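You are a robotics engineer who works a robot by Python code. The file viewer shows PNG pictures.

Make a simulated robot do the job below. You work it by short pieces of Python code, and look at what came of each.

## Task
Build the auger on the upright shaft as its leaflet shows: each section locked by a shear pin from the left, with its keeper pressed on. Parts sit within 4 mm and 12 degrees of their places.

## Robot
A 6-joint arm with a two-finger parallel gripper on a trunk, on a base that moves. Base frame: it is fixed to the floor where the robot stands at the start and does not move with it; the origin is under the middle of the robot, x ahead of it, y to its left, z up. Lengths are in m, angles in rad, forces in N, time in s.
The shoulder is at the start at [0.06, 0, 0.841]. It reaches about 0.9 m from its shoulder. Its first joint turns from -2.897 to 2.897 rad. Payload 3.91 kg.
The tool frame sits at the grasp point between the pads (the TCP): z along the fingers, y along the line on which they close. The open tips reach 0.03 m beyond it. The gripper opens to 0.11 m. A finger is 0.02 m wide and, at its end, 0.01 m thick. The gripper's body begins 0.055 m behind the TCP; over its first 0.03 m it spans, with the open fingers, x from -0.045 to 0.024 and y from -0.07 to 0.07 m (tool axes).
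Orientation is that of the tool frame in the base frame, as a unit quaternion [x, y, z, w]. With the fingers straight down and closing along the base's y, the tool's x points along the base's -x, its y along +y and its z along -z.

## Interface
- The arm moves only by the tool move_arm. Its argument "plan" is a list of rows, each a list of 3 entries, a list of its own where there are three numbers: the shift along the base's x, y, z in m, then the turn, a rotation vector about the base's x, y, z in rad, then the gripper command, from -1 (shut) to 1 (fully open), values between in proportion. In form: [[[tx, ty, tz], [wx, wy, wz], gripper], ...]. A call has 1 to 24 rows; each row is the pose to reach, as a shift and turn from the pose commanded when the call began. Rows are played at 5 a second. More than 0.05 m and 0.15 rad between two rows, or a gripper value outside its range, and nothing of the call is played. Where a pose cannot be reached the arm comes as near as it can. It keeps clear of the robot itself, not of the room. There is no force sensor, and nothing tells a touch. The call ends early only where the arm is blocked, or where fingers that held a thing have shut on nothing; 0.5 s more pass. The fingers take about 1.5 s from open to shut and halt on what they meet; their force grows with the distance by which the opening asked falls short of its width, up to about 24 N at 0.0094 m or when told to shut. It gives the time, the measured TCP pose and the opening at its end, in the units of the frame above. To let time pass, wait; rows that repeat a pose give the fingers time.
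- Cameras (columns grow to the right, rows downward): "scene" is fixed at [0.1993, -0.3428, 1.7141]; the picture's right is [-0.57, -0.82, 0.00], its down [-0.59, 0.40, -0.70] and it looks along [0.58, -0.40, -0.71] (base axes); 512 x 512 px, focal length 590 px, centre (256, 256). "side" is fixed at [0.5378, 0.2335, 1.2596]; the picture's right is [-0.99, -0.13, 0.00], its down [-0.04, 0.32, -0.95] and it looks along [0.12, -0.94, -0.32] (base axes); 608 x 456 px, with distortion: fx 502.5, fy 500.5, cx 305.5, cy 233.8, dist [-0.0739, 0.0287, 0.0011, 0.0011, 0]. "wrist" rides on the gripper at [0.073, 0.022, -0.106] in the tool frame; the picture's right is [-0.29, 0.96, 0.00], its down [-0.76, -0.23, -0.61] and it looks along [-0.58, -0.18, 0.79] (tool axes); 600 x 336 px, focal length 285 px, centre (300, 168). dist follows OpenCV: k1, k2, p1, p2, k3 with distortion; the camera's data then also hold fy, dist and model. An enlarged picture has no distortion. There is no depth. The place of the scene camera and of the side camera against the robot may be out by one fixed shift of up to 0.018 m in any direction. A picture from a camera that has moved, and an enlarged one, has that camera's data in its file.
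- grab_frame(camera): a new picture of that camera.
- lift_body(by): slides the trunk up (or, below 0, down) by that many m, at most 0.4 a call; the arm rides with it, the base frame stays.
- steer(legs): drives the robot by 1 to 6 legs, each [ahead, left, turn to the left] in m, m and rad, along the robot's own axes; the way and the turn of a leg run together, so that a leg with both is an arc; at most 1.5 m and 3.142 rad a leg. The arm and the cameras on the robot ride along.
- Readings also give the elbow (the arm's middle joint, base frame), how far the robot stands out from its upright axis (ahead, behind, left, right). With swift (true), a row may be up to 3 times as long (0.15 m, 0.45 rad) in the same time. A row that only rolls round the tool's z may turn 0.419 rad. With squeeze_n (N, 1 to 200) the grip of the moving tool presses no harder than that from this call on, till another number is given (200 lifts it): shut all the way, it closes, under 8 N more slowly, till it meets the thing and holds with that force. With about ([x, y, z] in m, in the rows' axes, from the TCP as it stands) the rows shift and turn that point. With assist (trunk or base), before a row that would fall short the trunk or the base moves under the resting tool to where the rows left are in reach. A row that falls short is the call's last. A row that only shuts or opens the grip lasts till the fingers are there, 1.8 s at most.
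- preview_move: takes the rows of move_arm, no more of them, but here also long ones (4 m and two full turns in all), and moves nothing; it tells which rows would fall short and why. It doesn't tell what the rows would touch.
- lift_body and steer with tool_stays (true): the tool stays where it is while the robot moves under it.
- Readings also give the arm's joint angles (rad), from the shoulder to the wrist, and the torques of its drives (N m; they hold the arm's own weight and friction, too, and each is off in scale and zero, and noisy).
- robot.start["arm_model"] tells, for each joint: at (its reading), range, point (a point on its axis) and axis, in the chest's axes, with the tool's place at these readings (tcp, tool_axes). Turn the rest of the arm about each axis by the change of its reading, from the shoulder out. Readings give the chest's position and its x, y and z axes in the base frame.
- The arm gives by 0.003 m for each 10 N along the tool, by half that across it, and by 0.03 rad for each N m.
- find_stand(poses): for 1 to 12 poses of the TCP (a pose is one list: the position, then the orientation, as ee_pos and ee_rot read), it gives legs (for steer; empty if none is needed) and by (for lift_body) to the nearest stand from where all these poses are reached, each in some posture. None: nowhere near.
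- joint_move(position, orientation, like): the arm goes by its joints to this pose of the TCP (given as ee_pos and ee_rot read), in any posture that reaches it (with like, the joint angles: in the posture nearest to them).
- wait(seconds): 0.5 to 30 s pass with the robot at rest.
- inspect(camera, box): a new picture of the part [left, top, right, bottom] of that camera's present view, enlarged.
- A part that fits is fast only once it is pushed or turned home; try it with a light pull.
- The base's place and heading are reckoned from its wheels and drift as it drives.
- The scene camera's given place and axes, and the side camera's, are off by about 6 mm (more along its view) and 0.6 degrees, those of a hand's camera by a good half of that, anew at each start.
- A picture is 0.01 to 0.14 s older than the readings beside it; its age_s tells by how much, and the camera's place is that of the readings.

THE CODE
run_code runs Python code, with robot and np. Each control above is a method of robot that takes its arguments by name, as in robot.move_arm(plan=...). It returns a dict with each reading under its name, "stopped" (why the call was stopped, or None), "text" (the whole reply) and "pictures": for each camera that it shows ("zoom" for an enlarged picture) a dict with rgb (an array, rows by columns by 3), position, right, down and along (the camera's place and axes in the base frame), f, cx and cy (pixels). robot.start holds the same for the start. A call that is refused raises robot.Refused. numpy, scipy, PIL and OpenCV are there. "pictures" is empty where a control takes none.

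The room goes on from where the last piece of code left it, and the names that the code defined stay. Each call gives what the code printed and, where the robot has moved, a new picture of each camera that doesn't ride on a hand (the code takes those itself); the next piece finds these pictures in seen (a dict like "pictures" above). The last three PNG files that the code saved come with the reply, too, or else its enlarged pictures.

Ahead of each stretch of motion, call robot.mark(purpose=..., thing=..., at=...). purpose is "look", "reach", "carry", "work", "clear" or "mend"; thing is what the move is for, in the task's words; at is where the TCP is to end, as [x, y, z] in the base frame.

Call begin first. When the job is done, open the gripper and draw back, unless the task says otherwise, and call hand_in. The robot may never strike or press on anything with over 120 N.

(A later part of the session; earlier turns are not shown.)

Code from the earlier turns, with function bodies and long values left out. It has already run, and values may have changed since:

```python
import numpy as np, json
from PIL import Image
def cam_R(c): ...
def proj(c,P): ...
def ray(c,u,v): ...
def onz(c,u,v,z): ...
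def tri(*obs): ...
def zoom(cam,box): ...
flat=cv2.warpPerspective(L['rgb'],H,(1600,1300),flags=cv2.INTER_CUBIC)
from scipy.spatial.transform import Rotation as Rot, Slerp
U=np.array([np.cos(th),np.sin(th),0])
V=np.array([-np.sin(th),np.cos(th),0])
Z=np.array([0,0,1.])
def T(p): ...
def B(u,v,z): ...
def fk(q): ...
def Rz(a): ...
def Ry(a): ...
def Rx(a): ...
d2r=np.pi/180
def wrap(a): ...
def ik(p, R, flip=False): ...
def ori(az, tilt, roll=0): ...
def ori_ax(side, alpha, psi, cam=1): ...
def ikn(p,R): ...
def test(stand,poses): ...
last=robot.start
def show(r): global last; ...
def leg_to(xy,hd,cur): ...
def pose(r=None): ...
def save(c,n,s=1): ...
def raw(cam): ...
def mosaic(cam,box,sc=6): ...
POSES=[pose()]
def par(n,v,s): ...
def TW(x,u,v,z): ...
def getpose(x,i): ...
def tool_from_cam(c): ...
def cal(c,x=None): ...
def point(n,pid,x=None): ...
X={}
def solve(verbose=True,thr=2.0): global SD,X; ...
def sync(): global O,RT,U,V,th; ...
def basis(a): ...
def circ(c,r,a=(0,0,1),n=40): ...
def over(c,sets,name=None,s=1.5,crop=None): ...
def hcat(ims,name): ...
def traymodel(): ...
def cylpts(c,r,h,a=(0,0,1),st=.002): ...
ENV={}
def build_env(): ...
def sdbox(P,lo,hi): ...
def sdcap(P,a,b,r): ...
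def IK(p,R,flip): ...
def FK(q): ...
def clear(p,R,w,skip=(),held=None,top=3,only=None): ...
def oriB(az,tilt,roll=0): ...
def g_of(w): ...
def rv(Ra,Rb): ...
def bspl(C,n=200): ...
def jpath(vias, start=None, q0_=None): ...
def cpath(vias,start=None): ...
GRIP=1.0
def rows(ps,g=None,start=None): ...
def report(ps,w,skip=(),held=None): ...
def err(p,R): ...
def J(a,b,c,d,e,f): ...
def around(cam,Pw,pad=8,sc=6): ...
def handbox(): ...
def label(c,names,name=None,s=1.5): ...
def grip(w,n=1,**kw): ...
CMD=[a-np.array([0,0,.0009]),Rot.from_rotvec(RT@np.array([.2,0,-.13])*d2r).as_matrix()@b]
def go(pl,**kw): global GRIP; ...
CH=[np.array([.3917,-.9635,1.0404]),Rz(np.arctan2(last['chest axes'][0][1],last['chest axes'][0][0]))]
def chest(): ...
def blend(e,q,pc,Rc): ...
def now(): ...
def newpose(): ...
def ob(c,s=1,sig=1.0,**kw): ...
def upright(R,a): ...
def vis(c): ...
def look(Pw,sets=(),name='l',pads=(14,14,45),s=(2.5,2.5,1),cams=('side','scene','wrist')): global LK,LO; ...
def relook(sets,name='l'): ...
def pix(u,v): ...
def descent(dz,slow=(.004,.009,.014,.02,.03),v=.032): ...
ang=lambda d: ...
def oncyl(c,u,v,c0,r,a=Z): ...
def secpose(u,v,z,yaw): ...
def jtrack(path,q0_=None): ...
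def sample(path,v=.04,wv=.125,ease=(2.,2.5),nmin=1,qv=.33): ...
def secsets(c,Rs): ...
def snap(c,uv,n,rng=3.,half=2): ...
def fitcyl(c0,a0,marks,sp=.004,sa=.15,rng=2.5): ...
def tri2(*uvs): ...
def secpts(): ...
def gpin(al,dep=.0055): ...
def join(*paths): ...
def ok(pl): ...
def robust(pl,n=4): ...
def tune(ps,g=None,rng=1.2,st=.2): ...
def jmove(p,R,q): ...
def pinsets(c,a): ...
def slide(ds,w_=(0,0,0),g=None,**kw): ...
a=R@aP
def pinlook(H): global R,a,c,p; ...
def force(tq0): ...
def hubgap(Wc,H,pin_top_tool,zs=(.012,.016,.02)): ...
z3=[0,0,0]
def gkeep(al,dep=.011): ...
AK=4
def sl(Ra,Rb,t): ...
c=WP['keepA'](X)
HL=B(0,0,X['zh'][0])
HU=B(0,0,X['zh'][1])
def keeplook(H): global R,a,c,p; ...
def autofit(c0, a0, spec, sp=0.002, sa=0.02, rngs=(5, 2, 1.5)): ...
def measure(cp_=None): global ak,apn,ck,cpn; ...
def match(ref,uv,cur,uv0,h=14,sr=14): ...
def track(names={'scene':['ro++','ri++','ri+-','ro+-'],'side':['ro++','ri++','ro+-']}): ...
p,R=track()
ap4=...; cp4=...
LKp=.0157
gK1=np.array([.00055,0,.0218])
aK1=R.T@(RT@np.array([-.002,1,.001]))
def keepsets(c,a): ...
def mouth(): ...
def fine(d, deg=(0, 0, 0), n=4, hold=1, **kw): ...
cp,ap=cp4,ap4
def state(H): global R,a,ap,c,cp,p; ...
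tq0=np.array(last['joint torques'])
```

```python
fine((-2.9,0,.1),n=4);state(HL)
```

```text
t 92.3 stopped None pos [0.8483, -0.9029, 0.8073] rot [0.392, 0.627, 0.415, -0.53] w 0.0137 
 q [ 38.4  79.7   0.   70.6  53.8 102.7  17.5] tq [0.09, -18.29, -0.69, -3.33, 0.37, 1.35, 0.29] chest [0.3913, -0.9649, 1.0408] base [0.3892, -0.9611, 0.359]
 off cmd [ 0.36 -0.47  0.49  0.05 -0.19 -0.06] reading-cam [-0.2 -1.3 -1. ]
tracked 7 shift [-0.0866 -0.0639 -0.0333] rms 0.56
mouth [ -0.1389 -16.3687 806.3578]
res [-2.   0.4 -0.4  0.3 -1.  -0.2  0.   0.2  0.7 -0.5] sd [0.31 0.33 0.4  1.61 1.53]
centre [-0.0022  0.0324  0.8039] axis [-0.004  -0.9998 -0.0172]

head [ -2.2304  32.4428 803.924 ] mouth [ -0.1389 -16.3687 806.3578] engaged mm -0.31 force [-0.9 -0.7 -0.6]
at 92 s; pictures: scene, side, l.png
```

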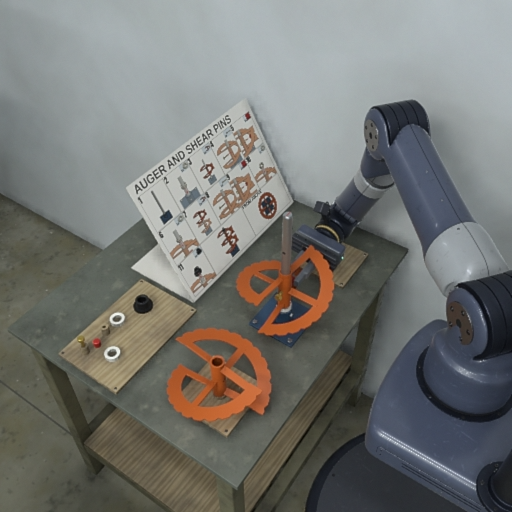

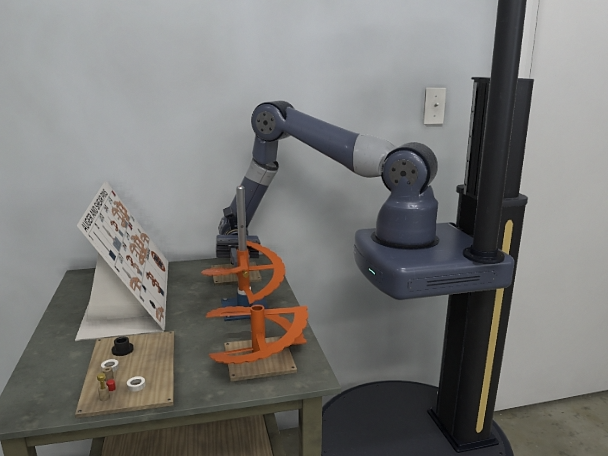

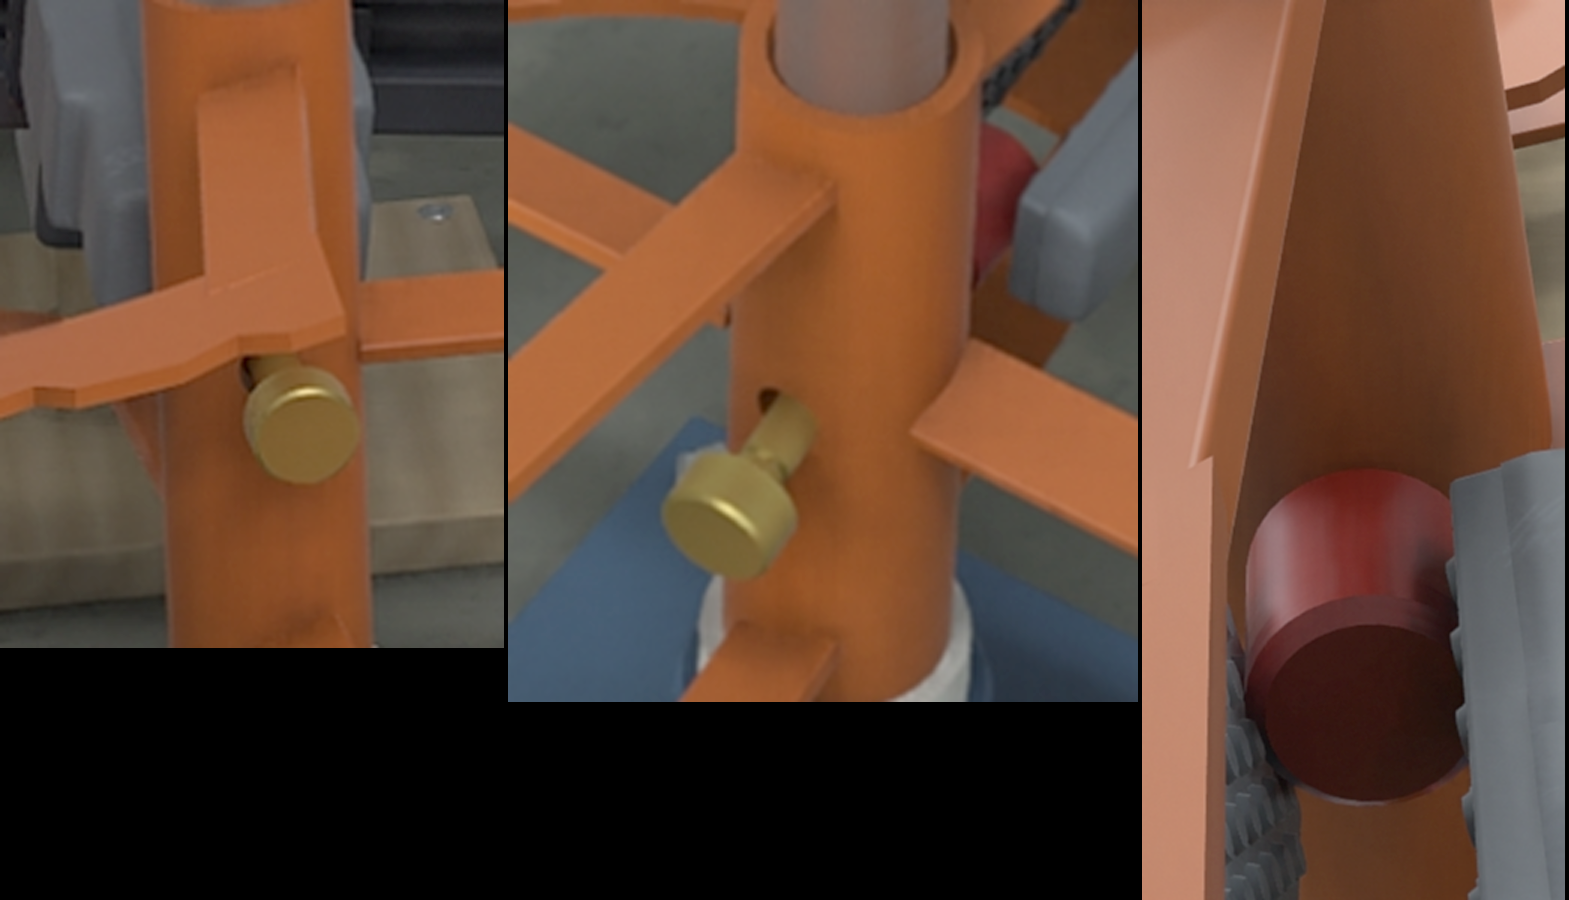

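```python
fine((.8,-10,0),n=4,hold=0);state(HL)
```

```text
t 93.4 stopped None pos [0.8528, -0.912, 0.8068] rot [0.392, 0.627, 0.415, -0.53] w 0.0137 
 q [ 39.2  80.3   0.   68.8  53.3 103.7  18.3] tq [0.1, -18.33, -0.72, -3.38, 0.39, 1.3, 0.27] chest [0.3913, -0.965, 1.0408] base [0.3892, -0.9611, 0.359]
 off cmd [ 0.75 -0.58 -0.06  0.08 -0.1  -0.08] reading-cam [-0.3 -1.3 -0.9]
tracked 7 shift [ 0.325  -0.1508 -0.1223] rms 0.38
mouth [  1.4797 -26.5588 805.7416]
res [-2.   0.3 -0.3  0.5 -1.  -0.1  0.   0.1  1.  -0.6] sd [0.31 0.33 0.4  1.61 1.55]
centre [-0.0022  0.0326  0.8042] axis [-0.0045 -0.9998 -0.0171]

head [ -2.2368  32.5583 804.1882] mouth [  1.4797 -26.5588 805.7416] engaged mm -10.62 force [-0.7 -0.8 -0.6]
at 93 s; pictures: scene, side, l.png
```

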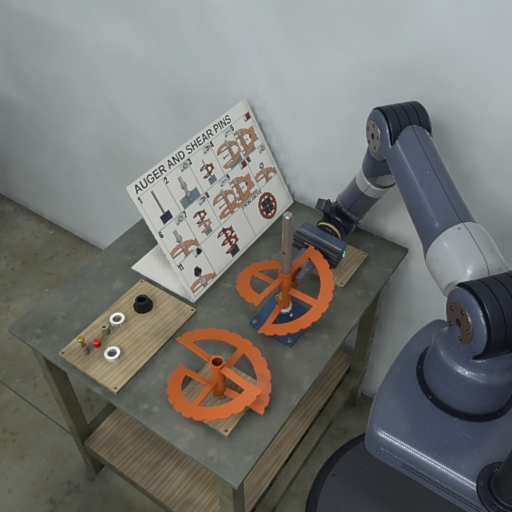

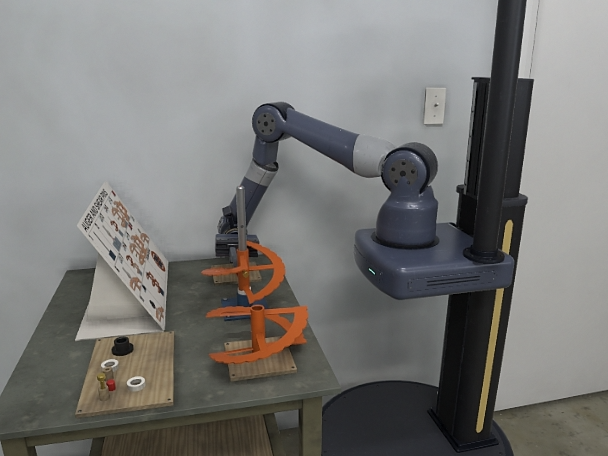

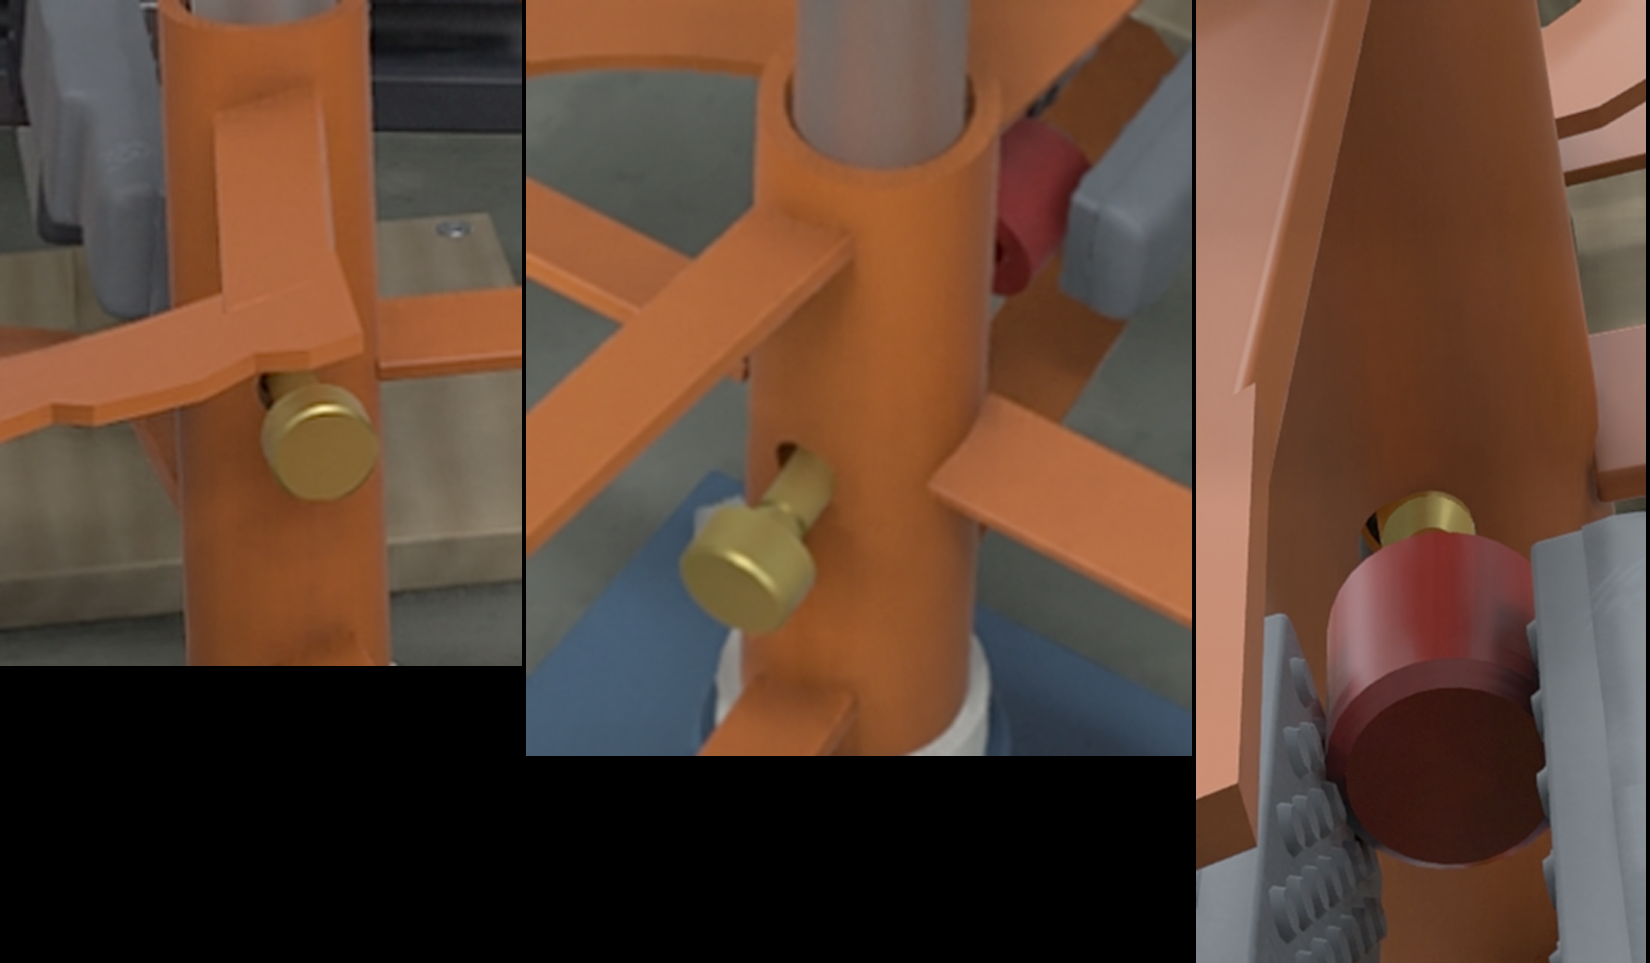

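```python
slide([(0,1.5,-.5),(0,4,-.5),(0,7,-.5),(0,10,-.5),(0,12,-.5),(0,13,-.5),(0,13,-.5)]);newpose();track();state(HL)
```

```text
t 95.1 stopped None pos [0.8471, -0.8992, 0.8071] rot [0.392, 0.627, 0.415, -0.53] w 0.0137 
 q [ 38.1  79.7   0.   70.9  54.1 102.4  17.4] tq [-0.39, -18.68, -0.76, -2.65, 0.43, 1.15, 0.26] chest [0.3913, -0.9649, 1.0408] base [0.3892, -0.9611, 0.359]
 off cmd [-0.3  -0.47  0.41  0.1  -0.1  -0.11] reading-cam [-0.2 -0.4 -0.6]
tracked 6 shift [ 0.4482 -0.551  -0.4827] rms 0.28
res [-1.8  0.4 -0.6  0.5 -1.2 -0.3  0.   0.4  0.7 -0.5] sd [0.32 0.33 0.41 1.61 1.55]
centre [-0.0023  0.0334  0.804 ] axis [-0.0029 -0.9998 -0.021 ]

head [ -2.2885  33.3621 803.9863] mouth [  0.5698 -13.8529 805.3671] engaged mm 1.28 force [-1.1  0.7  0.4]
at 95 s; pictures: scene, side, l.png
```

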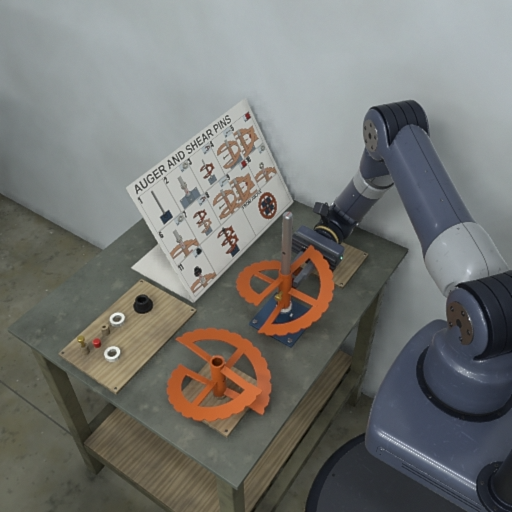

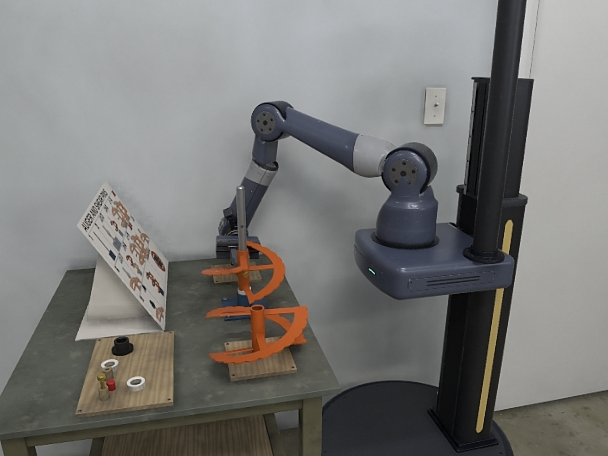

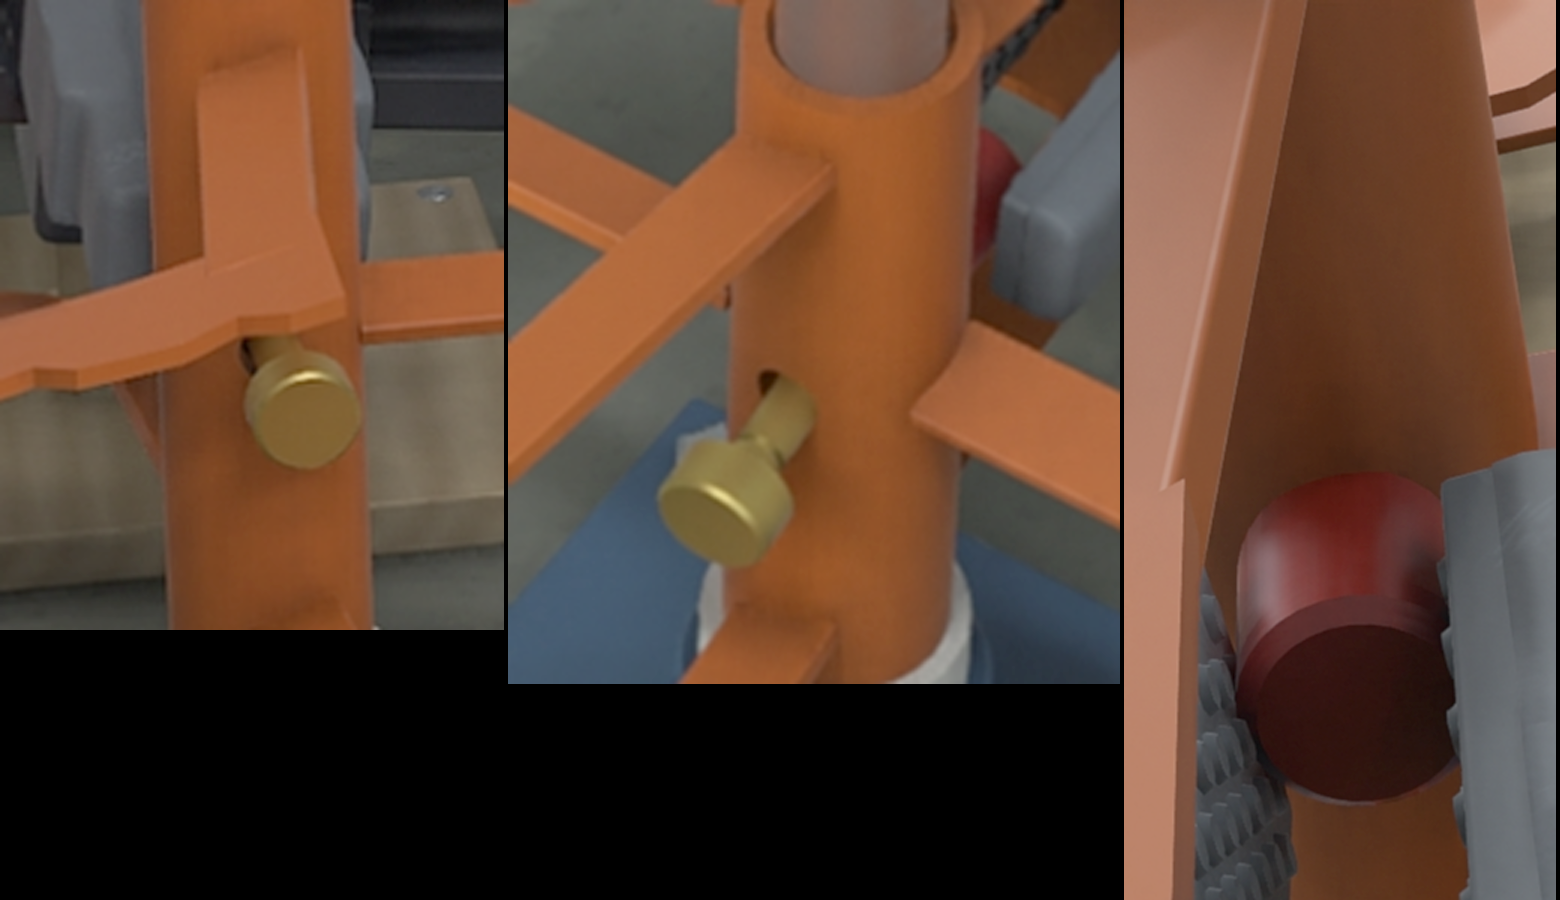

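```python
look([HL+.105*V+.04*Z,HL-.105*V+.04*Z,HL+.02*U,HL-.02*U],[],s=(4,2.2,1),pads=(6,4,20),cams=('side','scene'))
Image.fromarray(flat[940:1270,1100:1410]).resize((930,990)).save('o1.png')
```

```text
at 95 s; pictures: l.png, o1.png
```

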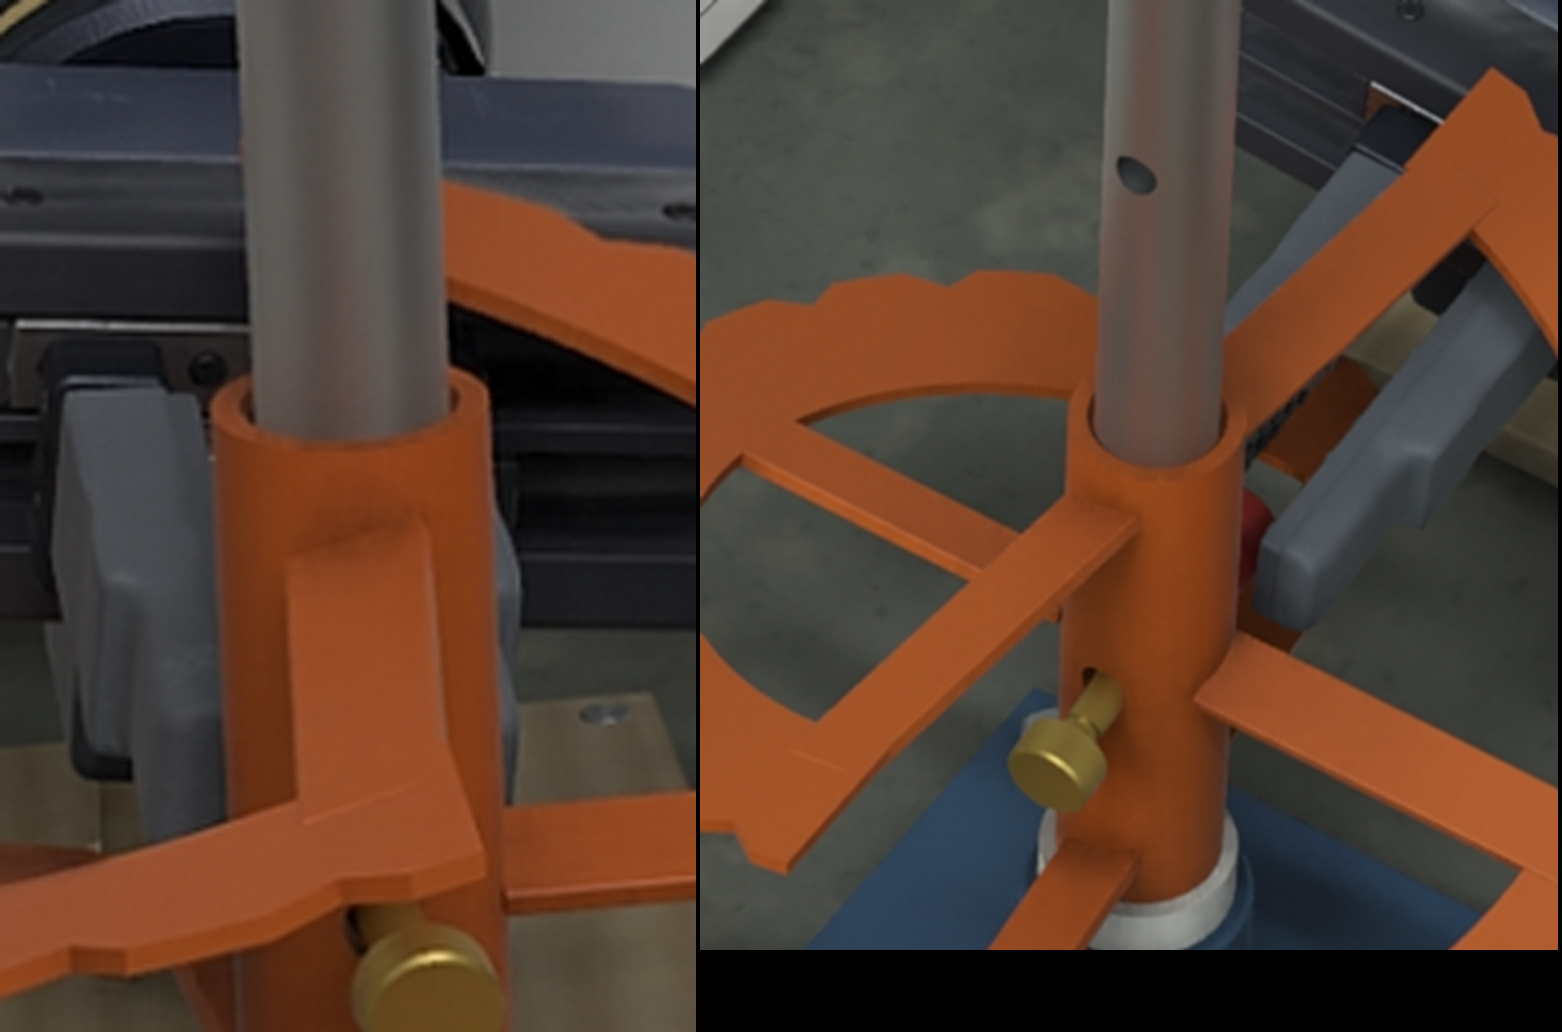

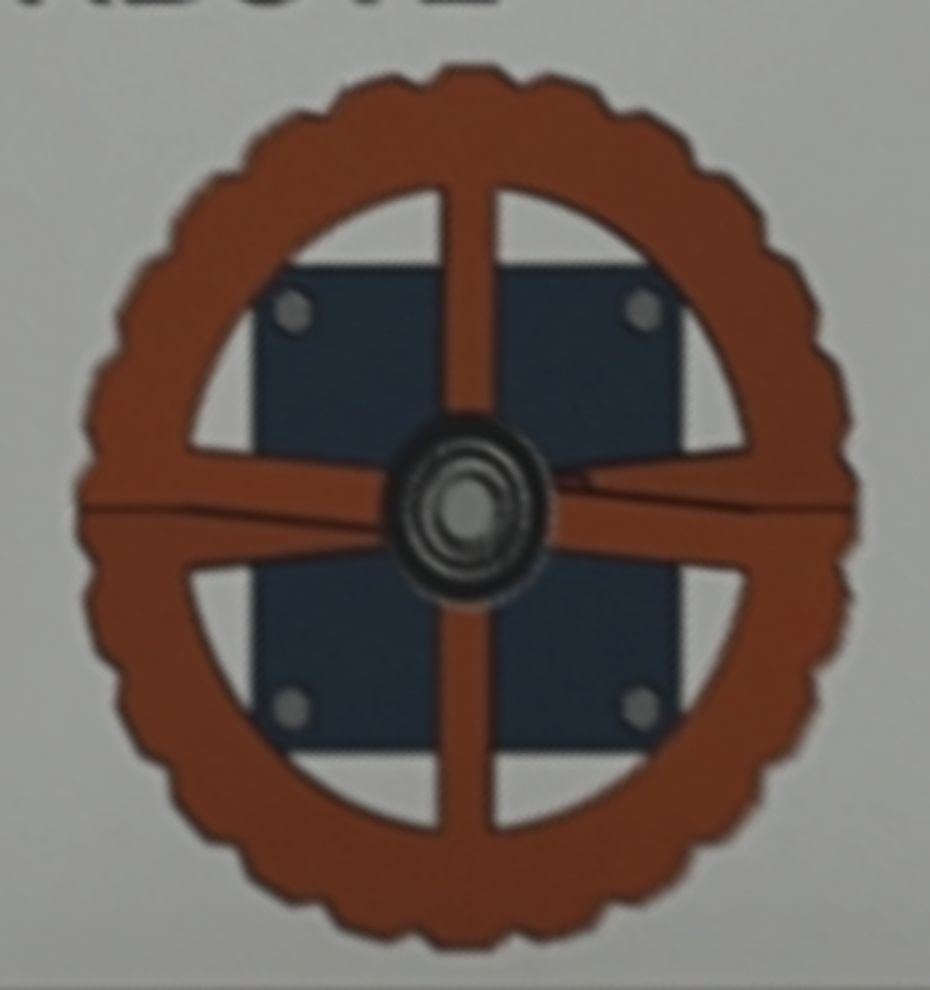

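```python
for a_,b_ in[((422,518),(1137,521)),((447,745),(893,741)),((482,850),(791,863)),((288,560),(1068,493))]: x_,e_=tri2(a_,b_);print(T(x_)-[0,0,HL[2]],np.round(e_[0],4))
def secpts():
    out=[cylpts([0,0,-.05],.0135,.1,st=.0015)]
    for k in (0,1):
        for ph in np.linspace(0,np.pi,120):
            for rr in np.linspace(.073,.1,12):
                for dz in(-.0015,.0015): out.append([[rr*np.cos(ph+k*np.pi),rr*np.sin(ph+k*np.pi),-.042+.084*ph/np.pi+dz]])
        for ph in (.087,np.pi/2,np.pi-.087):
            e=np.array([np.cos(ph+k*np.pi),np.sin(ph+k*np.pi),0]);f=np.cross(Z,e)+.3*Z
            for rr in np.arange(.013,.08,.001):
                for s in(-.0067,0,.0067):
                    for dz in(-.0015,.0015): out.append([rr*e+s*f+Z*(-.042+.084*ph/np.pi+dz)])
    return np.vstack(out)
SEC=secpts()
def setsec(k,H,yaw): ENV[k]=SEC@(RT@Rz(np.pi/2+yaw*d2r)).T+H
def kpose(H,al,psi,rm,g_,a_,yaw=-4):
    R_=RT@Rz(yaw*d2r)@ori_ax(-1,al,psi);return H-rm*(RT@Rz(yaw*d2r))[:,1]-R_@(g_+LKp*a_),R_
setsec('sec1',HL,-8)
for al in(35,42,48,55):
    g_,a_=gpin(al,.012)
    for psi in(105,110,115,120,130,150):
        print(al,psi,[clear(*kpose(HL,al,psi,rm,g_,a_),.0137,only=['sec1','shaft'],top=3) for rm in(.028,.016)],np.round(IK(*kpose(HL,al,psi,.032,g_,a_),0)[4:]/d2r),np.round(IK(*kpose(HU,al,psi,.032,g_,a_),0)[5]/d2r))
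setsec('sec1',HL,0)
```

```text
[-0.0054  0.0135  0.0421] 0.0002
[-0.      0.0713  0.0422] 0.0005
[-0.0002  0.0987  0.0425] 0.0002
[0.0078 0.012  0.0385] 0.0001
35 105 [[(-4.9, 'sec1', 'finger'), (6.2, 'sec1', 'body'), (16.6, 'sec1', 'tip')], [(-6.1, 'sec1', 'finger'), (-3.6, 'sec1', 'body'), (7.3, 'sec1', 'tip')]] [39. 83. 45.] 91.0
35 110 [[(-2.4, 'sec1', 'finger'), (7.2, 'sec1', 'body'), (15.3, 'sec1', 'tip')], [(-3.2, 'sec1', 'finger'), (-2.7, 'sec1', 'body'), (7.3, 'sec1', 'tip')]] [38. 86. 50.] 94.0
35 115 [[(0.3, 'sec1', 'finger'), (8.3, 'sec1', 'body'), (14.2, 'sec1', 'tip')], [(-1.5, 'sec1', 'body'), (-1.0, 'sec1', 'finger'), (7.2, 'sec1', 'tip')]] [36. 89. 55.] 97.0
35 120 [[(2.8, 'sec1', 'finger'), (9.6, 'sec1', 'body'), (13.6, 'sec1', 'tip')], [(-0.2, 'sec1', 'body'), (1.4, 'sec1', 'finger'), (7.1, 'sec1', 'tip')]] [35. 92. 60.] 100.0
35 130 [[(7.2, 'sec1', 'finger'), (12.7, 'sec1', 'body'), (13.8, 'sec1', 'tip')], [(2.9, 'sec1', 'body'), (6.0, 'sec1', 'finger'), (6.9, 'sec1', 'tip')]] [34. 98. 69.] 105.0
35 150 [[(14.0, 'sec1', 'finger'), (16.7, 'sec1', 'tip'), (20.2, 'sec1', 'body')], [(6.5, 'sec1', 'tip'), (10.4, 'sec1', 'body'), (10.9, 'shaft', 'tip')]] [ 33. 110.  87.] 117.0
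42 105 [[(-5.8, 'sec1', 'finger'), (7.5, 'sec1', 'body'), (14.7, 'sec1', 'tip')], [(-7.0, 'sec1', 'finger'), (-1.4, 'sec1', 'body'), (7.3, 'sec1', 'tip')]] [35. 79. 47.] 88.0
42 110 [[(-3.2, 'sec1', 'finger'), (8.7, 'sec1', 'body'), (14.4, 'sec1', 'tip')], [(-4.5, 'sec1', 'finger'), (-0.2, 'sec1', 'body'), (7.3, 'sec1', 'tip')]] [34. 82. 53.] 91.0
42 115 [[(-0.8, 'sec1', 'finger'), (10.0, 'sec1', 'body'), (14.6, 'sec1', 'tip')], [(-2.2, 'sec1', 'finger'), (1.1, 'sec1', 'body'), (7.2, 'sec1', 'tip')]] [32. 85. 58.] 95.0
42 120 [[(1.6, 'sec1', 'finger'), (11.6, 'sec1', 'body'), (14.3, 'sec1', 'tip')], [(0.1, 'sec1', 'finger'), (2.6, 'sec1', 'body'), (7.1, 'sec1', 'tip')]] [31. 89. 62.] 98.0
42 130 [[(6.3, 'sec1', 'finger'), (14.5, 'sec1', 'tip'), (15.1, 'sec1', 'body')], [(5.0, 'sec1', 'finger'), (6.2, 'sec1', 'body'), (6.9, 'sec1', 'tip')]] [29. 96. 71.] 105.0
42 150 [[(13.6, 'sec1', 'finger'), (17.0, 'sec1', 'tip'), (20.9, 'sec1', 'body')], [(6.5, 'sec1', 'tip'), (10.9, 'shaft', 'tip'), (12.0, 'sec1', 'body')]] [ 28. 112.  88.] 118.0
48 105 [[(-6.7, 'sec1', 'finger'), (9.6, 'sec1', 'body'), (12.9, 'sec1', 'tip')], [(-7.4, 'sec1', 'finger'), (1.5, 'sec1', 'body'), (7.3, 'sec1', 'tip')]] [32. 75. 50.] 85.0
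48 110 [[(-4.1, 'sec1', 'finger'), (10.9, 'sec1', 'body'), (12.8, 'sec1', 'tip')], [(-5.5, 'sec1', 'finger'), (2.8, 'sec1', 'body'), (7.3, 'sec1', 'tip')]] [30. 79. 55.] 89.0
48 115 [[(-1.7, 'sec1', 'finger'), (12.4, 'sec1', 'body'), (12.9, 'sec1', 'tip')], [(-3.1, 'sec1', 'finger'), (4.5, 'sec1', 'body'), (7.2, 'sec1', 'tip')]] [28. 83. 60.] 93.0
48 120 [[(0.8, 'sec1', 'finger'), (12.8, 'sec1', 'tip'), (14.1, 'sec1', 'body')], [(-0.6, 'sec1', 'finger'), (6.6, 'sec1', 'body'), (7.1, 'sec1', 'tip')]] [27. 87. 64.] 97.0
48 130 [[(5.7, 'sec1', 'finger'), (14.0, 'sec1', 'tip'), (18.0, 'sec1', 'body')], [(4.4, 'sec1', 'finger'), (6.9, 'sec1', 'tip'), (11.1, 'shaft', 'tip')]] [25. 95. 73.] 104.0
48 150 [[(13.3, 'sec1', 'finger'), (17.4, 'sec1', 'tip'), (19.6, 'sec1', 'body')], [(6.5, 'sec1', 'tip'), (10.9, 'shaft', 'tip'), (11.6, 'sec1', 'body')]] [ 24. 112.  88.] 119.0
55 105 [[(-7.4, 'sec1', 'finger'), (11.1, 'sec1', 'tip'), (13.0, 'sec1', 'body')], [(-7.4, 'sec1', 'finger'), (7.3, 'sec1', 'tip'), (8.1, 'sec1', 'body')]] [27. 71. 54.] 82.0
55 110 [[(-5.1, 'sec1', 'finger'), (11.3, 'sec1', 'tip'), (14.4, 'sec1', 'body')], [(-6.5, 'sec1', 'finger'), (7.3, 'sec1', 'tip'), (9.6, 'sec1', 'body')]] [25. 75. 59.] 87.0
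55 115 [[(-2.5, 'sec1', 'finger'), (11.1, 'sec1', 'tip'), (16.1, 'sec1', 'body')], [(-3.9, 'sec1', 'finger'), (7.2, 'sec1', 'tip'), (11.2, 'sec1', 'body')]] [24. 80. 63.] 91.0
55 120 [[(-0.1, 'sec1', 'finger'), (11.3, 'sec1', 'tip'), (18.1, 'sec1', 'body')], [(-1.4, 'sec1', 'finger'), (7.1, 'sec1', 'tip'), (11.3, 'shaft', 'tip')]] [22. 85. 67.] 95.0
55 130 [[(5.0, 'sec1', 'finger'), (12.6, 'sec1', 'tip'), (22.9, 'sec1', 'body')], [(3.7, 'sec1', 'finger'), (6.9, 'sec1', 'tip'), (11.1, 'shaft', 'tip')]] [20. 94. 74.] 104.0
55 150 [[(13.2, 'sec1', 'finger'), (17.6, 'sec1', 'body'), (18.0, 'sec1', 'tip')], [(6.5, 'sec1', 'tip'), (10.5, 'sec1', 'body'), (10.9, 'shaft', 'tip')]] [ 19. 113.  87.] 120.0
at 95 s; pictures: none, as the robot has not moved
```

```python
AB=52;gB,aB=gpin(AB,.012);ztray=X['zkeep'][0]-LKp
for (u_,v_) in[(.207,.164),(.205,.20),(.20,.23),(.19,.25)]:
    for az in(60,70,80,90):
        R_=oriB(az,AB);p_=B(u_,v_,X['zkeep'][0])-R_@gB;q=IK(p_,R_,0);print(u_,v_,az,clear(p_,R_,.026),None if q is None else np.round(q/d2r).astype(int))
print(ztray,X['zs'])
```

```text
0.207 0.164 60 [(-29.5, 'shaft', 'fore'), (5.7, 'sec1', 'wrist'), (6.3, 'leaflet', 'body')] [   5   76    0   70   85   45 -135]
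0.207 0.164 70 [(-27.1, 'shaft', 'fore'), (-4.6, 'leaflet', 'body'), (13.3, 'table', 'cam')] [   6   78    0   63   73   53 -130]
0.207 0.164 80 [(-24.8, 'shaft', 'fore'), (-12.6, 'leaflet', 'body'), (13.3, 'table', 'cam')] [   6   81    0   55   64   61 -127]
0.207 0.164 90 [(-27.8, 'shaft', 'fore'), (-18.2, 'leaflet', 'body'), (13.3, 'table', 'cam')] [   6   85    0   45   56   71 -126]
0.205 0.2 60 [(-5.8, 'shaft', 'fore'), (1.0, 'sec1', 'wrist'), (13.3, 'table', 'cam')] [   0   75    0   71   89   43 -136]
0.205 0.2 70 [(-10.8, 'shaft', 'fore'), (13.3, 'table', 'cam'), (14.0, 'leaflet', 'body')] [   2   78    0   64   76   50 -130]
0.205 0.2 80 [(-12.2, 'shaft', 'fore'), (2.1, 'leaflet', 'body'), (13.3, 'table', 'cam')] [   3   81    0   56   66   59 -127]
0.205 0.2 90 [(-14.6, 'shaft', 'fore'), (6.4, 'leaflet', 'wrist'), (13.3, 'table', 'cam')] [   3   84    0   46   58   68 -125]
0.2 0.23 60 [(1.4, 'sec1', 'wrist'), (13.3, 'table', 'cam'), (16.7, 'shaft', 'fore')] [  -3   75    0   72   92   41 -137]
0.2 0.23 70 [(8.8, 'shaft', 'fore'), (13.3, 'table', 'cam'), (17.6, 'sec1', 'wrist')] [  -1   77    0   65   79   48 -131]
0.2 0.23 80 [(5.0, 'shaft', 'fore'), (13.3, 'table', 'cam'), (28.0, 'bush', 'body')] [   0   80    0   57   68   57 -127]
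0.2 0.23 90 [(2.5, 'shaft', 'fore'), (13.3, 'table', 'cam'), (15.2, 'leaflet', 'cam')] [   0   84    0   48   60   66 -125]
0.19 0.25 60 [(-0.4, 'secN', 'body'), (1.4, 'sec1', 'wrist'), (13.3, 'table', 'cam')] [  -5   74    0   74   96   40 -139]
0.19 0.25 70 [(13.3, 'table', 'cam'), (15.5, 'sec1', 'wrist'), (16.6, 'secN', 'body')] [  -4   76    0   68   82   47 -133]
0.19 0.25 80 [(13.3, 'table', 'cam'), (18.0, 'shaft', 'fore'), (19.7, 'ringC', 'tip')] [  -3   79    0   60   71   55 -128]
0.19 0.25 90 [(13.3, 'table', 'cam'), (15.5, 'shaft', 'fore'), (18.1, 'ringC', 'tip')] [  -2   82    0   51   62   63 -126]
0.7090518872826608 [0.7093]
at 95 s; pictures: none, as the robot has not moved
```

```python
SP=B(-.04,-.228,X['zkeep'][0]);AZ=-35
def aligned(R_,a_,d): v_=R_@a_/np.linalg.norm(a_);return Rot.from_rotvec(np.cross(v_,d)).as_matrix()@R_
Rv=aligned(oriB(AZ,AK),aK1,-Z);pv=SP-Rv@gK1;Rb=oriB(AZ,AB);pb=SP-Rb@gB
p,R=CMD[0].copy(),CMD[1].copy();HELD=cylpts(gK1,.00735,LKp,aK1)
ENV['pin1']=np.vstack([cylpts(HL+.0335*V,.007,.007,-V),cylpts(HL+.0335*V,.0032,.0485,-V)])
path=cpath([(p-.012*V,R),(p-.025*V+.02*U,R),(p-.03*V+.07*U+.02*Z,R),(B(.09,-.13,.89),sl(R,Rv,.4)),(pv+.13*Z+.02*U,sl(R,Rv,.92)),(pv+.04*Z,Rv),(pv+.002*Z,Rv)],CMD)
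ps=sample(path,wv=.145,v=.035,ease=(3,4));report(ps,.0137,['pin1'],HELD);print(len(ps),ok(rows(ps,start=CMD)))
print(clear(pb,Rb,.026),np.round(IK(pb,Rb,0)/d2r),np.round(IK(pb,Rb,1)/d2r))
```

```text
[ 0.002 -0.059  0.807] [ 39  80   0  69  54 103  18] [(7.9, 'sec1', 'held'), (12.1, 'shaft', 'held')]
[ 0.018 -0.071  0.809] [ 39  81   0  65  54 105  21] [(19.5, 'sec1', 'tip'), (22.0, 'pegF', 'wrist')]
[ 0.047 -0.079  0.819] [ 37  82   0  59  56 107  26] [(18.0, 'sec1', 'tip'), (27.4, 'wall', 'wrist')]
[ 0.068 -0.09   0.837] [ 36  80   0  54  53 107  27] [(20.1, 'wall', 'wrist'), (32.8, 'sec1', 'tip')]
[ 0.075 -0.1    0.851] [ 36  77   0  52  49 105  26] [(16.4, 'wall', 'wrist'), (44.9, 'sec1', 'tip')]
[ 0.077 -0.111  0.862] [ 35  74   0  52  44 103  24] [(15.5, 'wall', 'wrist'), (55.2, 'sec1', 'tip')]
[ 0.075 -0.123  0.87 ] [ 35  70   0  53  38 101  21] [(16.9, 'wall', 'wrist'), (53.1, 'sec1', 'tip')]
[ 0.07  -0.136  0.876] [35 67  0 55 33 97 18] [(20.2, 'wall', 'wrist'), (49.6, 'sec1', 'tip')]
[ 0.061 -0.149  0.88 ] [35 63  0 58 28 92 14] [(25.1, 'wall', 'wrist'), (49.3, 'sec1', 'tip')]
[ 0.049 -0.162  0.881] [35 60  0 62 23 86 11] [(31.4, 'wall', 'wrist'), (53.5, 'sec1', 'held')]
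[ 0.035 -0.176  0.879] [36 56  0 67 18 80  7] [(39.2, 'wall', 'wrist'), (59.1, 'sec1', 'held')]
[ 0.02  -0.19   0.875] [36 53  0 73 14 71  4] [(48.1, 'wall', 'wrist'), (66.0, 'sec1', 'tip')]
[ 0.003 -0.204  0.865] [37 50  0 79 10 62  0] [(58.1, 'wall', 'wrist'), (65.2, 'pegF', 'held')]
[-0.015 -0.216  0.847] [38 48  0 85  7 51 -2] [(46.8, 'pegF', 'held'), (69.5, 'wall', 'wrist')]
[-0.03  -0.224  0.818] [38 49  0 91  4 39 -4] [(23.6, 'pegF', 'held'), (73.7, 'sec1', 'body')]
[-0.037 -0.227  0.789] [39 52  0 93  2 32 -4] [(10.0, 'pegF', 'tip'), (69.4, 'sec1', 'body')]
[-0.04  -0.227  0.767] [39 55  0 94  1 28 -4] [(10.1, 'pegF', 'finger'), (69.1, 'sec1', 'body')]
[-0.041 -0.227  0.754] [39 57  0 93  1 26 -4] [(10.8, 'pegF', 'finger'), (68.0, 'sec1', 'cam')]
[-0.041 -0.227  0.749] [39 58  0 93  1 25 -4] [(11.0, 'pegF', 'finger'), (66.5, 'sec1', 'cam')]
19 True
[(8.3, 'pegF', 'tip'), (13.3, 'table', 'cam'), (55.9, 'sec1', 'body')] [ 41.  69.   0. 116. 175.  58. 179.] [ 41.  69.   0. 116.  -5. -58.  -1.]
at 95 s; pictures: scene, side
```

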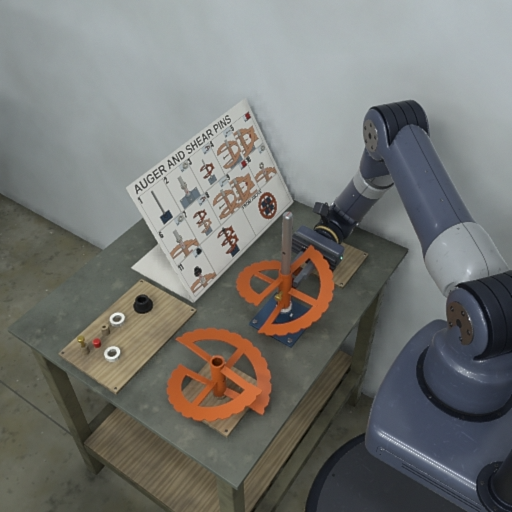

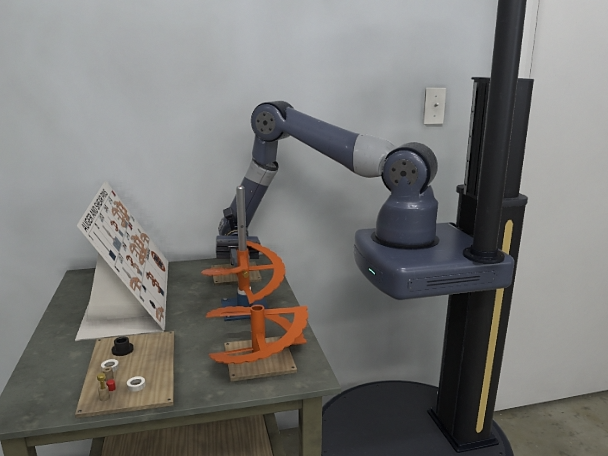

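```python
SP=B(-.042,-.232,X['zkeep'][0]);sh=T(CH[0]+CH[1]@[.06,0,0]);AZ=ang(T(SP)-sh);print(AZ)
Rv=aligned(oriB(AZ,AK),aK1,-Z);pv=SP-Rv@gK1;Rb=oriB(AZ,AB);pb=SP-Rb@gB
path=cpath([(p-.010*V,R),(p-.020*V+.02*U,R),(p-.022*V+.07*U+.02*Z,R),(B(.09,-.115,.89),sl(R,Rv,.4)),(pv+.13*Z+.02*U,sl(R,Rv,.92)),(pv+.05*Z,Rv),(pv+.002*Z,Rv)],CMD)
ps=sample(path,wv=.145,v=.035,ease=(3,4.5));c1=min(clear(*a_,.0137,['pin1'],HELD)[0] for a_ in path[25::3]);print(c1,len(ps));pl=rows(ps,start=CMD);assert c1[0]>8 and ok(pl)
robot.mark(purpose='mend',thing='first keeper',at=pv.tolist())
go(pl,squeeze_n=14);p,R=newpose();print(T(mouth()))
c=p+R@gK1;look([c,mouth()],keepsets(c,R@aK1)+[circ(B(*T(mouth())[:2],ztray),.00735)],s=(3,3,1.2),pads=(12,12,35))
```

```text
-38.8164643604205
(13.0, 'pegF', 'finger') 19
t 99.3 stopped None pos [0.8692, -1.0834, 0.7492] rot [0.162, 0.986, -0.005, 0.036] w 0.0142 
 q [39.  57.4  0.  93.1  0.3 25.1 -0.1] tq [0.3, -16.04, -0.64, -4.36, 0.06, -0.09, 0.23] chest [0.3911, -0.9649, 1.0408] base [0.3892, -0.9611, 0.359]
 off cmd [ 0.31  0.07  1.1  -0.14 -0.06 -0.17] reading-cam [-1.1 -0.2 -0.4]
[-0.0417 -0.232   0.7122]
at 99 s; pictures: scene, side, l.png
```

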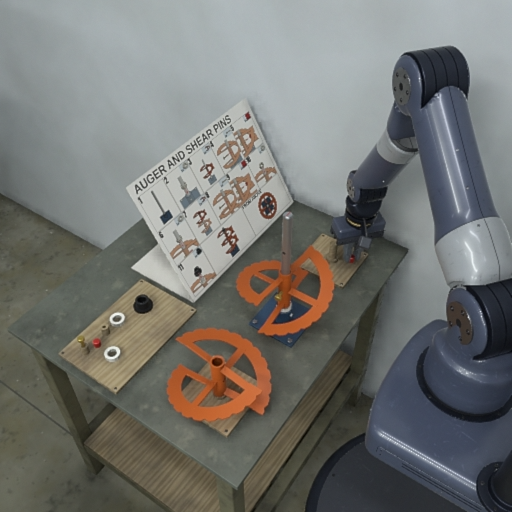

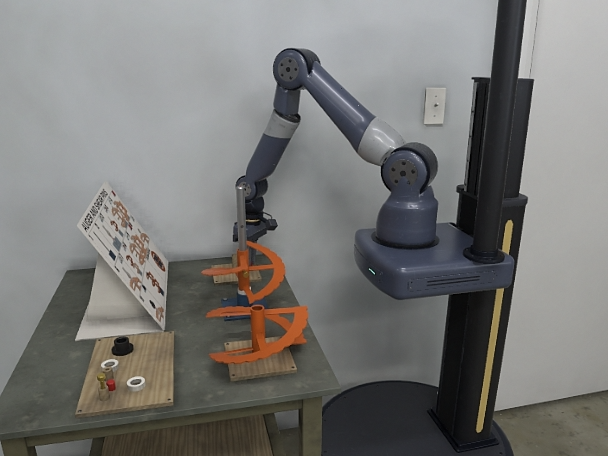

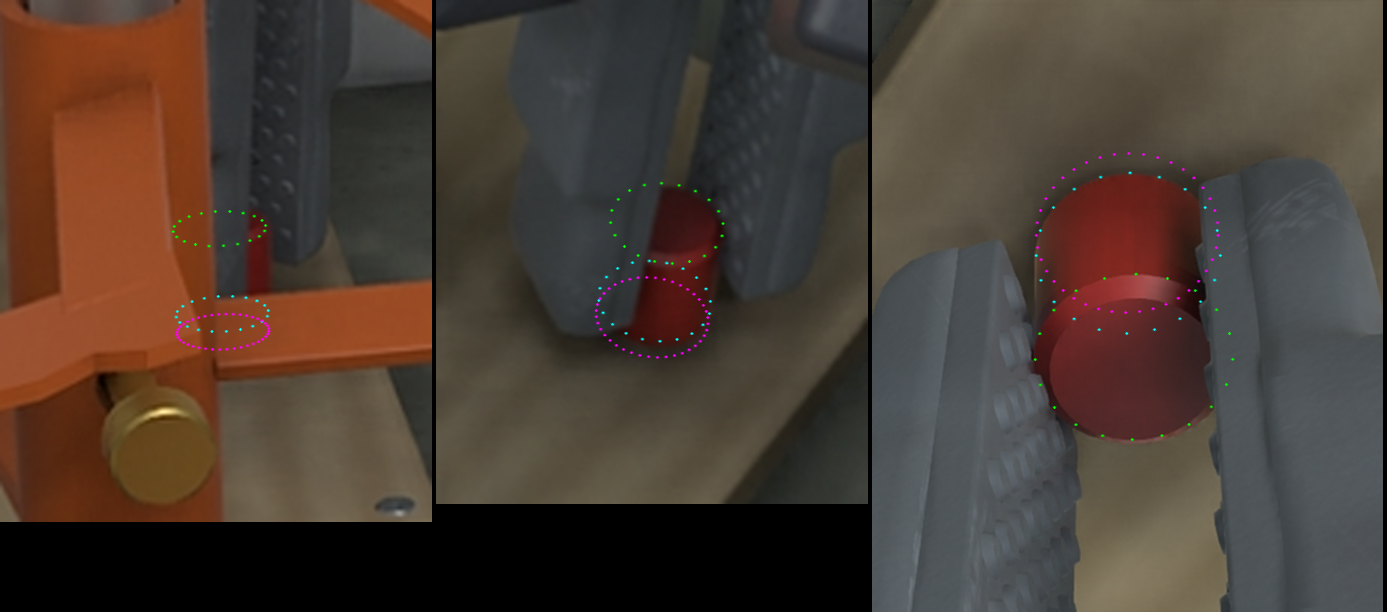

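```python
g=g_of(.030)
go([[[0,0,-.002],z3,-1],[[0,0,-.0032],z3,-1],[[0,0,-.0032],z3,-1],[[0,0,-.0032],z3,g]]);p,R=newpose()
def tiltpath(az):
    out=[]
    for t in np.linspace(0,1,100):
        R_=sl(CMD[1],oriB(az,AB),t);out.append((CMD[0]+CMD[1]@gK1+.006*np.sin(np.pi*t)*Z+.003*t*Z-R_@(gK1+(gB-gK1)*t),R_))
    return sample(out,wv=.14)
for da in(-1.5,-.7,0,.7,1.5):
    ps=tiltpath(AZ+da);print(da,robot.preview_move(plan=rows(ps,start=CMD))['text'][:110],np.round(jtrack(ps)[:,4]/d2r),min(clear(*a_,.03)[0] for a_ in ps))
c=p+R@gK1;look([c,mouth()],keepsets(B(*T(c)[:2],ztray+LKp),-Z),s=(3,3,1.2),pads=(12,12,35),cams=('scene','wrist'));print(T(mouth()))
```

```text
t 100.3 stopped None pos [0.8687, -1.0818, 0.7465] rot [0.163, 0.986, -0.005, 0.035] w 0.0298 
 q [38.9 58.   0.  93.   0.3 24.7  0.1] tq [0.11, -16.19, -0.69, -3.97, 0.03, -0.21, 0.22] chest [0.3911, -0.9649, 1.0408] base [0.3892, -0.9611, 0.359]
 off cmd [ 0.4   1.17  0.76 -0.05 -0.01 -0.27] reading-cam [-1.1  0.4  0.4]
-1.5 every row is in reach [  0.  -0. -10.  20.   3.   2.   2.   2.   2.   2.] (7.7, 'pegF', 'finger')
-0.7 every row is in reach [ 0.  0. -3.  1.  1.  1.  1.  1.  1.] (7.7, 'pegF', 'finger')
0 every row is in reach [  1.   1.   9. -13.  -1.  -0.  -0.  -0.  -0.   0.] (7.7, 'pegF', 'finger')
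0.7 every row is in reach [  1.   2.  14. -34.  -5.  -2.  -1.  -1.  -1.  -1.] (7.8, 'pegF', 'finger')
1.5 every row is in reach [  1.   2.  16.  91. 163. 176. 178. 178. 178. 178. 178.] (7.8, 'pegF', 'finger')
[-0.0416 -0.2309  0.7086]
at 100 s; pictures: scene, side, l.png
```

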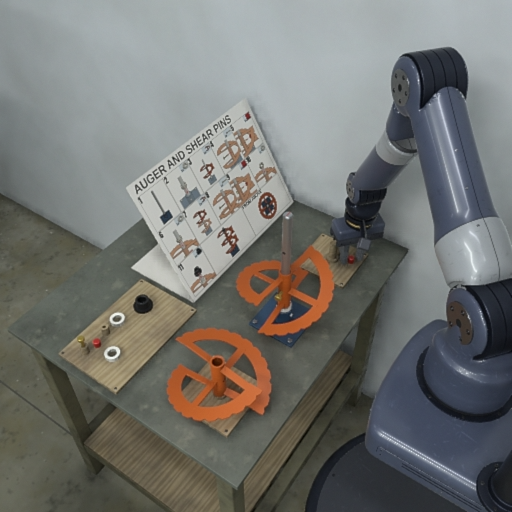

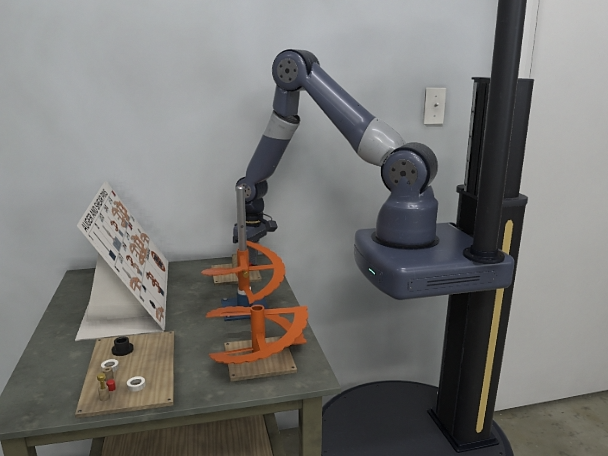

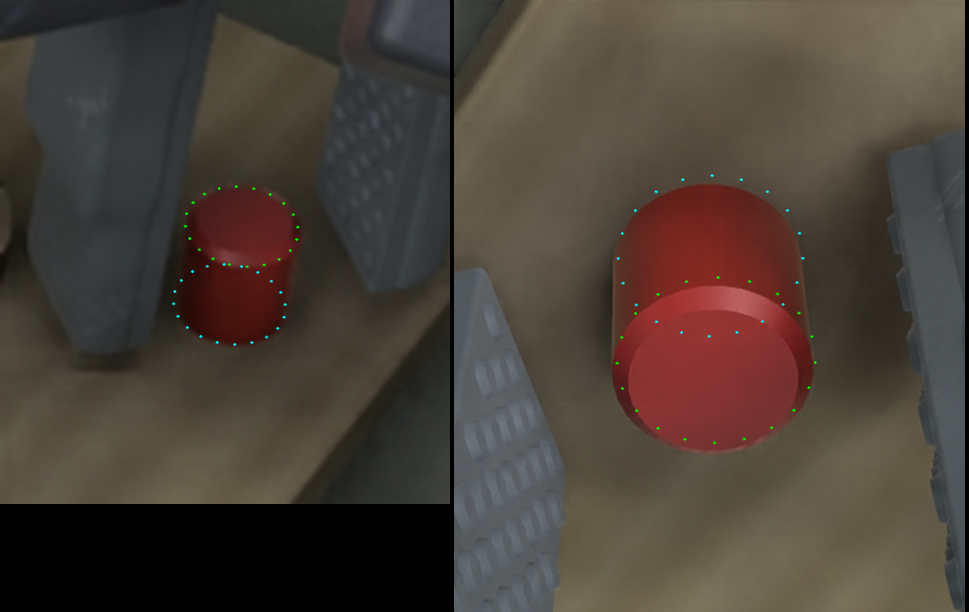

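```python
KS=B(-.0416,-.2309,ztray+LKp)
go(rows(tiltpath(AZ-.7),start=CMD));p,R=newpose();print(RT.T@(KS-(p+R@gB)))
look([KS,KS-LKp*Z],keepsets(KS,-Z),s=(3,3,1.2),pads=(12,12,35))
```

```text
t 102.5 stopped None pos [0.855, -1.0778, 0.7409] rot [0.151, 0.887, -0.072, 0.431] w 0.0298 
 q [ 38.5  69.1   0.  116.3   0.9 -57.3   0.4] tq [0.09, -14.72, -0.72, 0.32, -0.12, -1.34, 0.27] chest [0.391, -0.9649, 1.0409] base [0.3892, -0.9611, 0.359]
 off cmd [ 0.83  0.04 -0.56  0.28 -0.01  0.05] reading-cam [-0.4 -0.5  0.6]
[-0.0004  0.001  -0.0012]
at 102 s; pictures: scene, side, l.png
```

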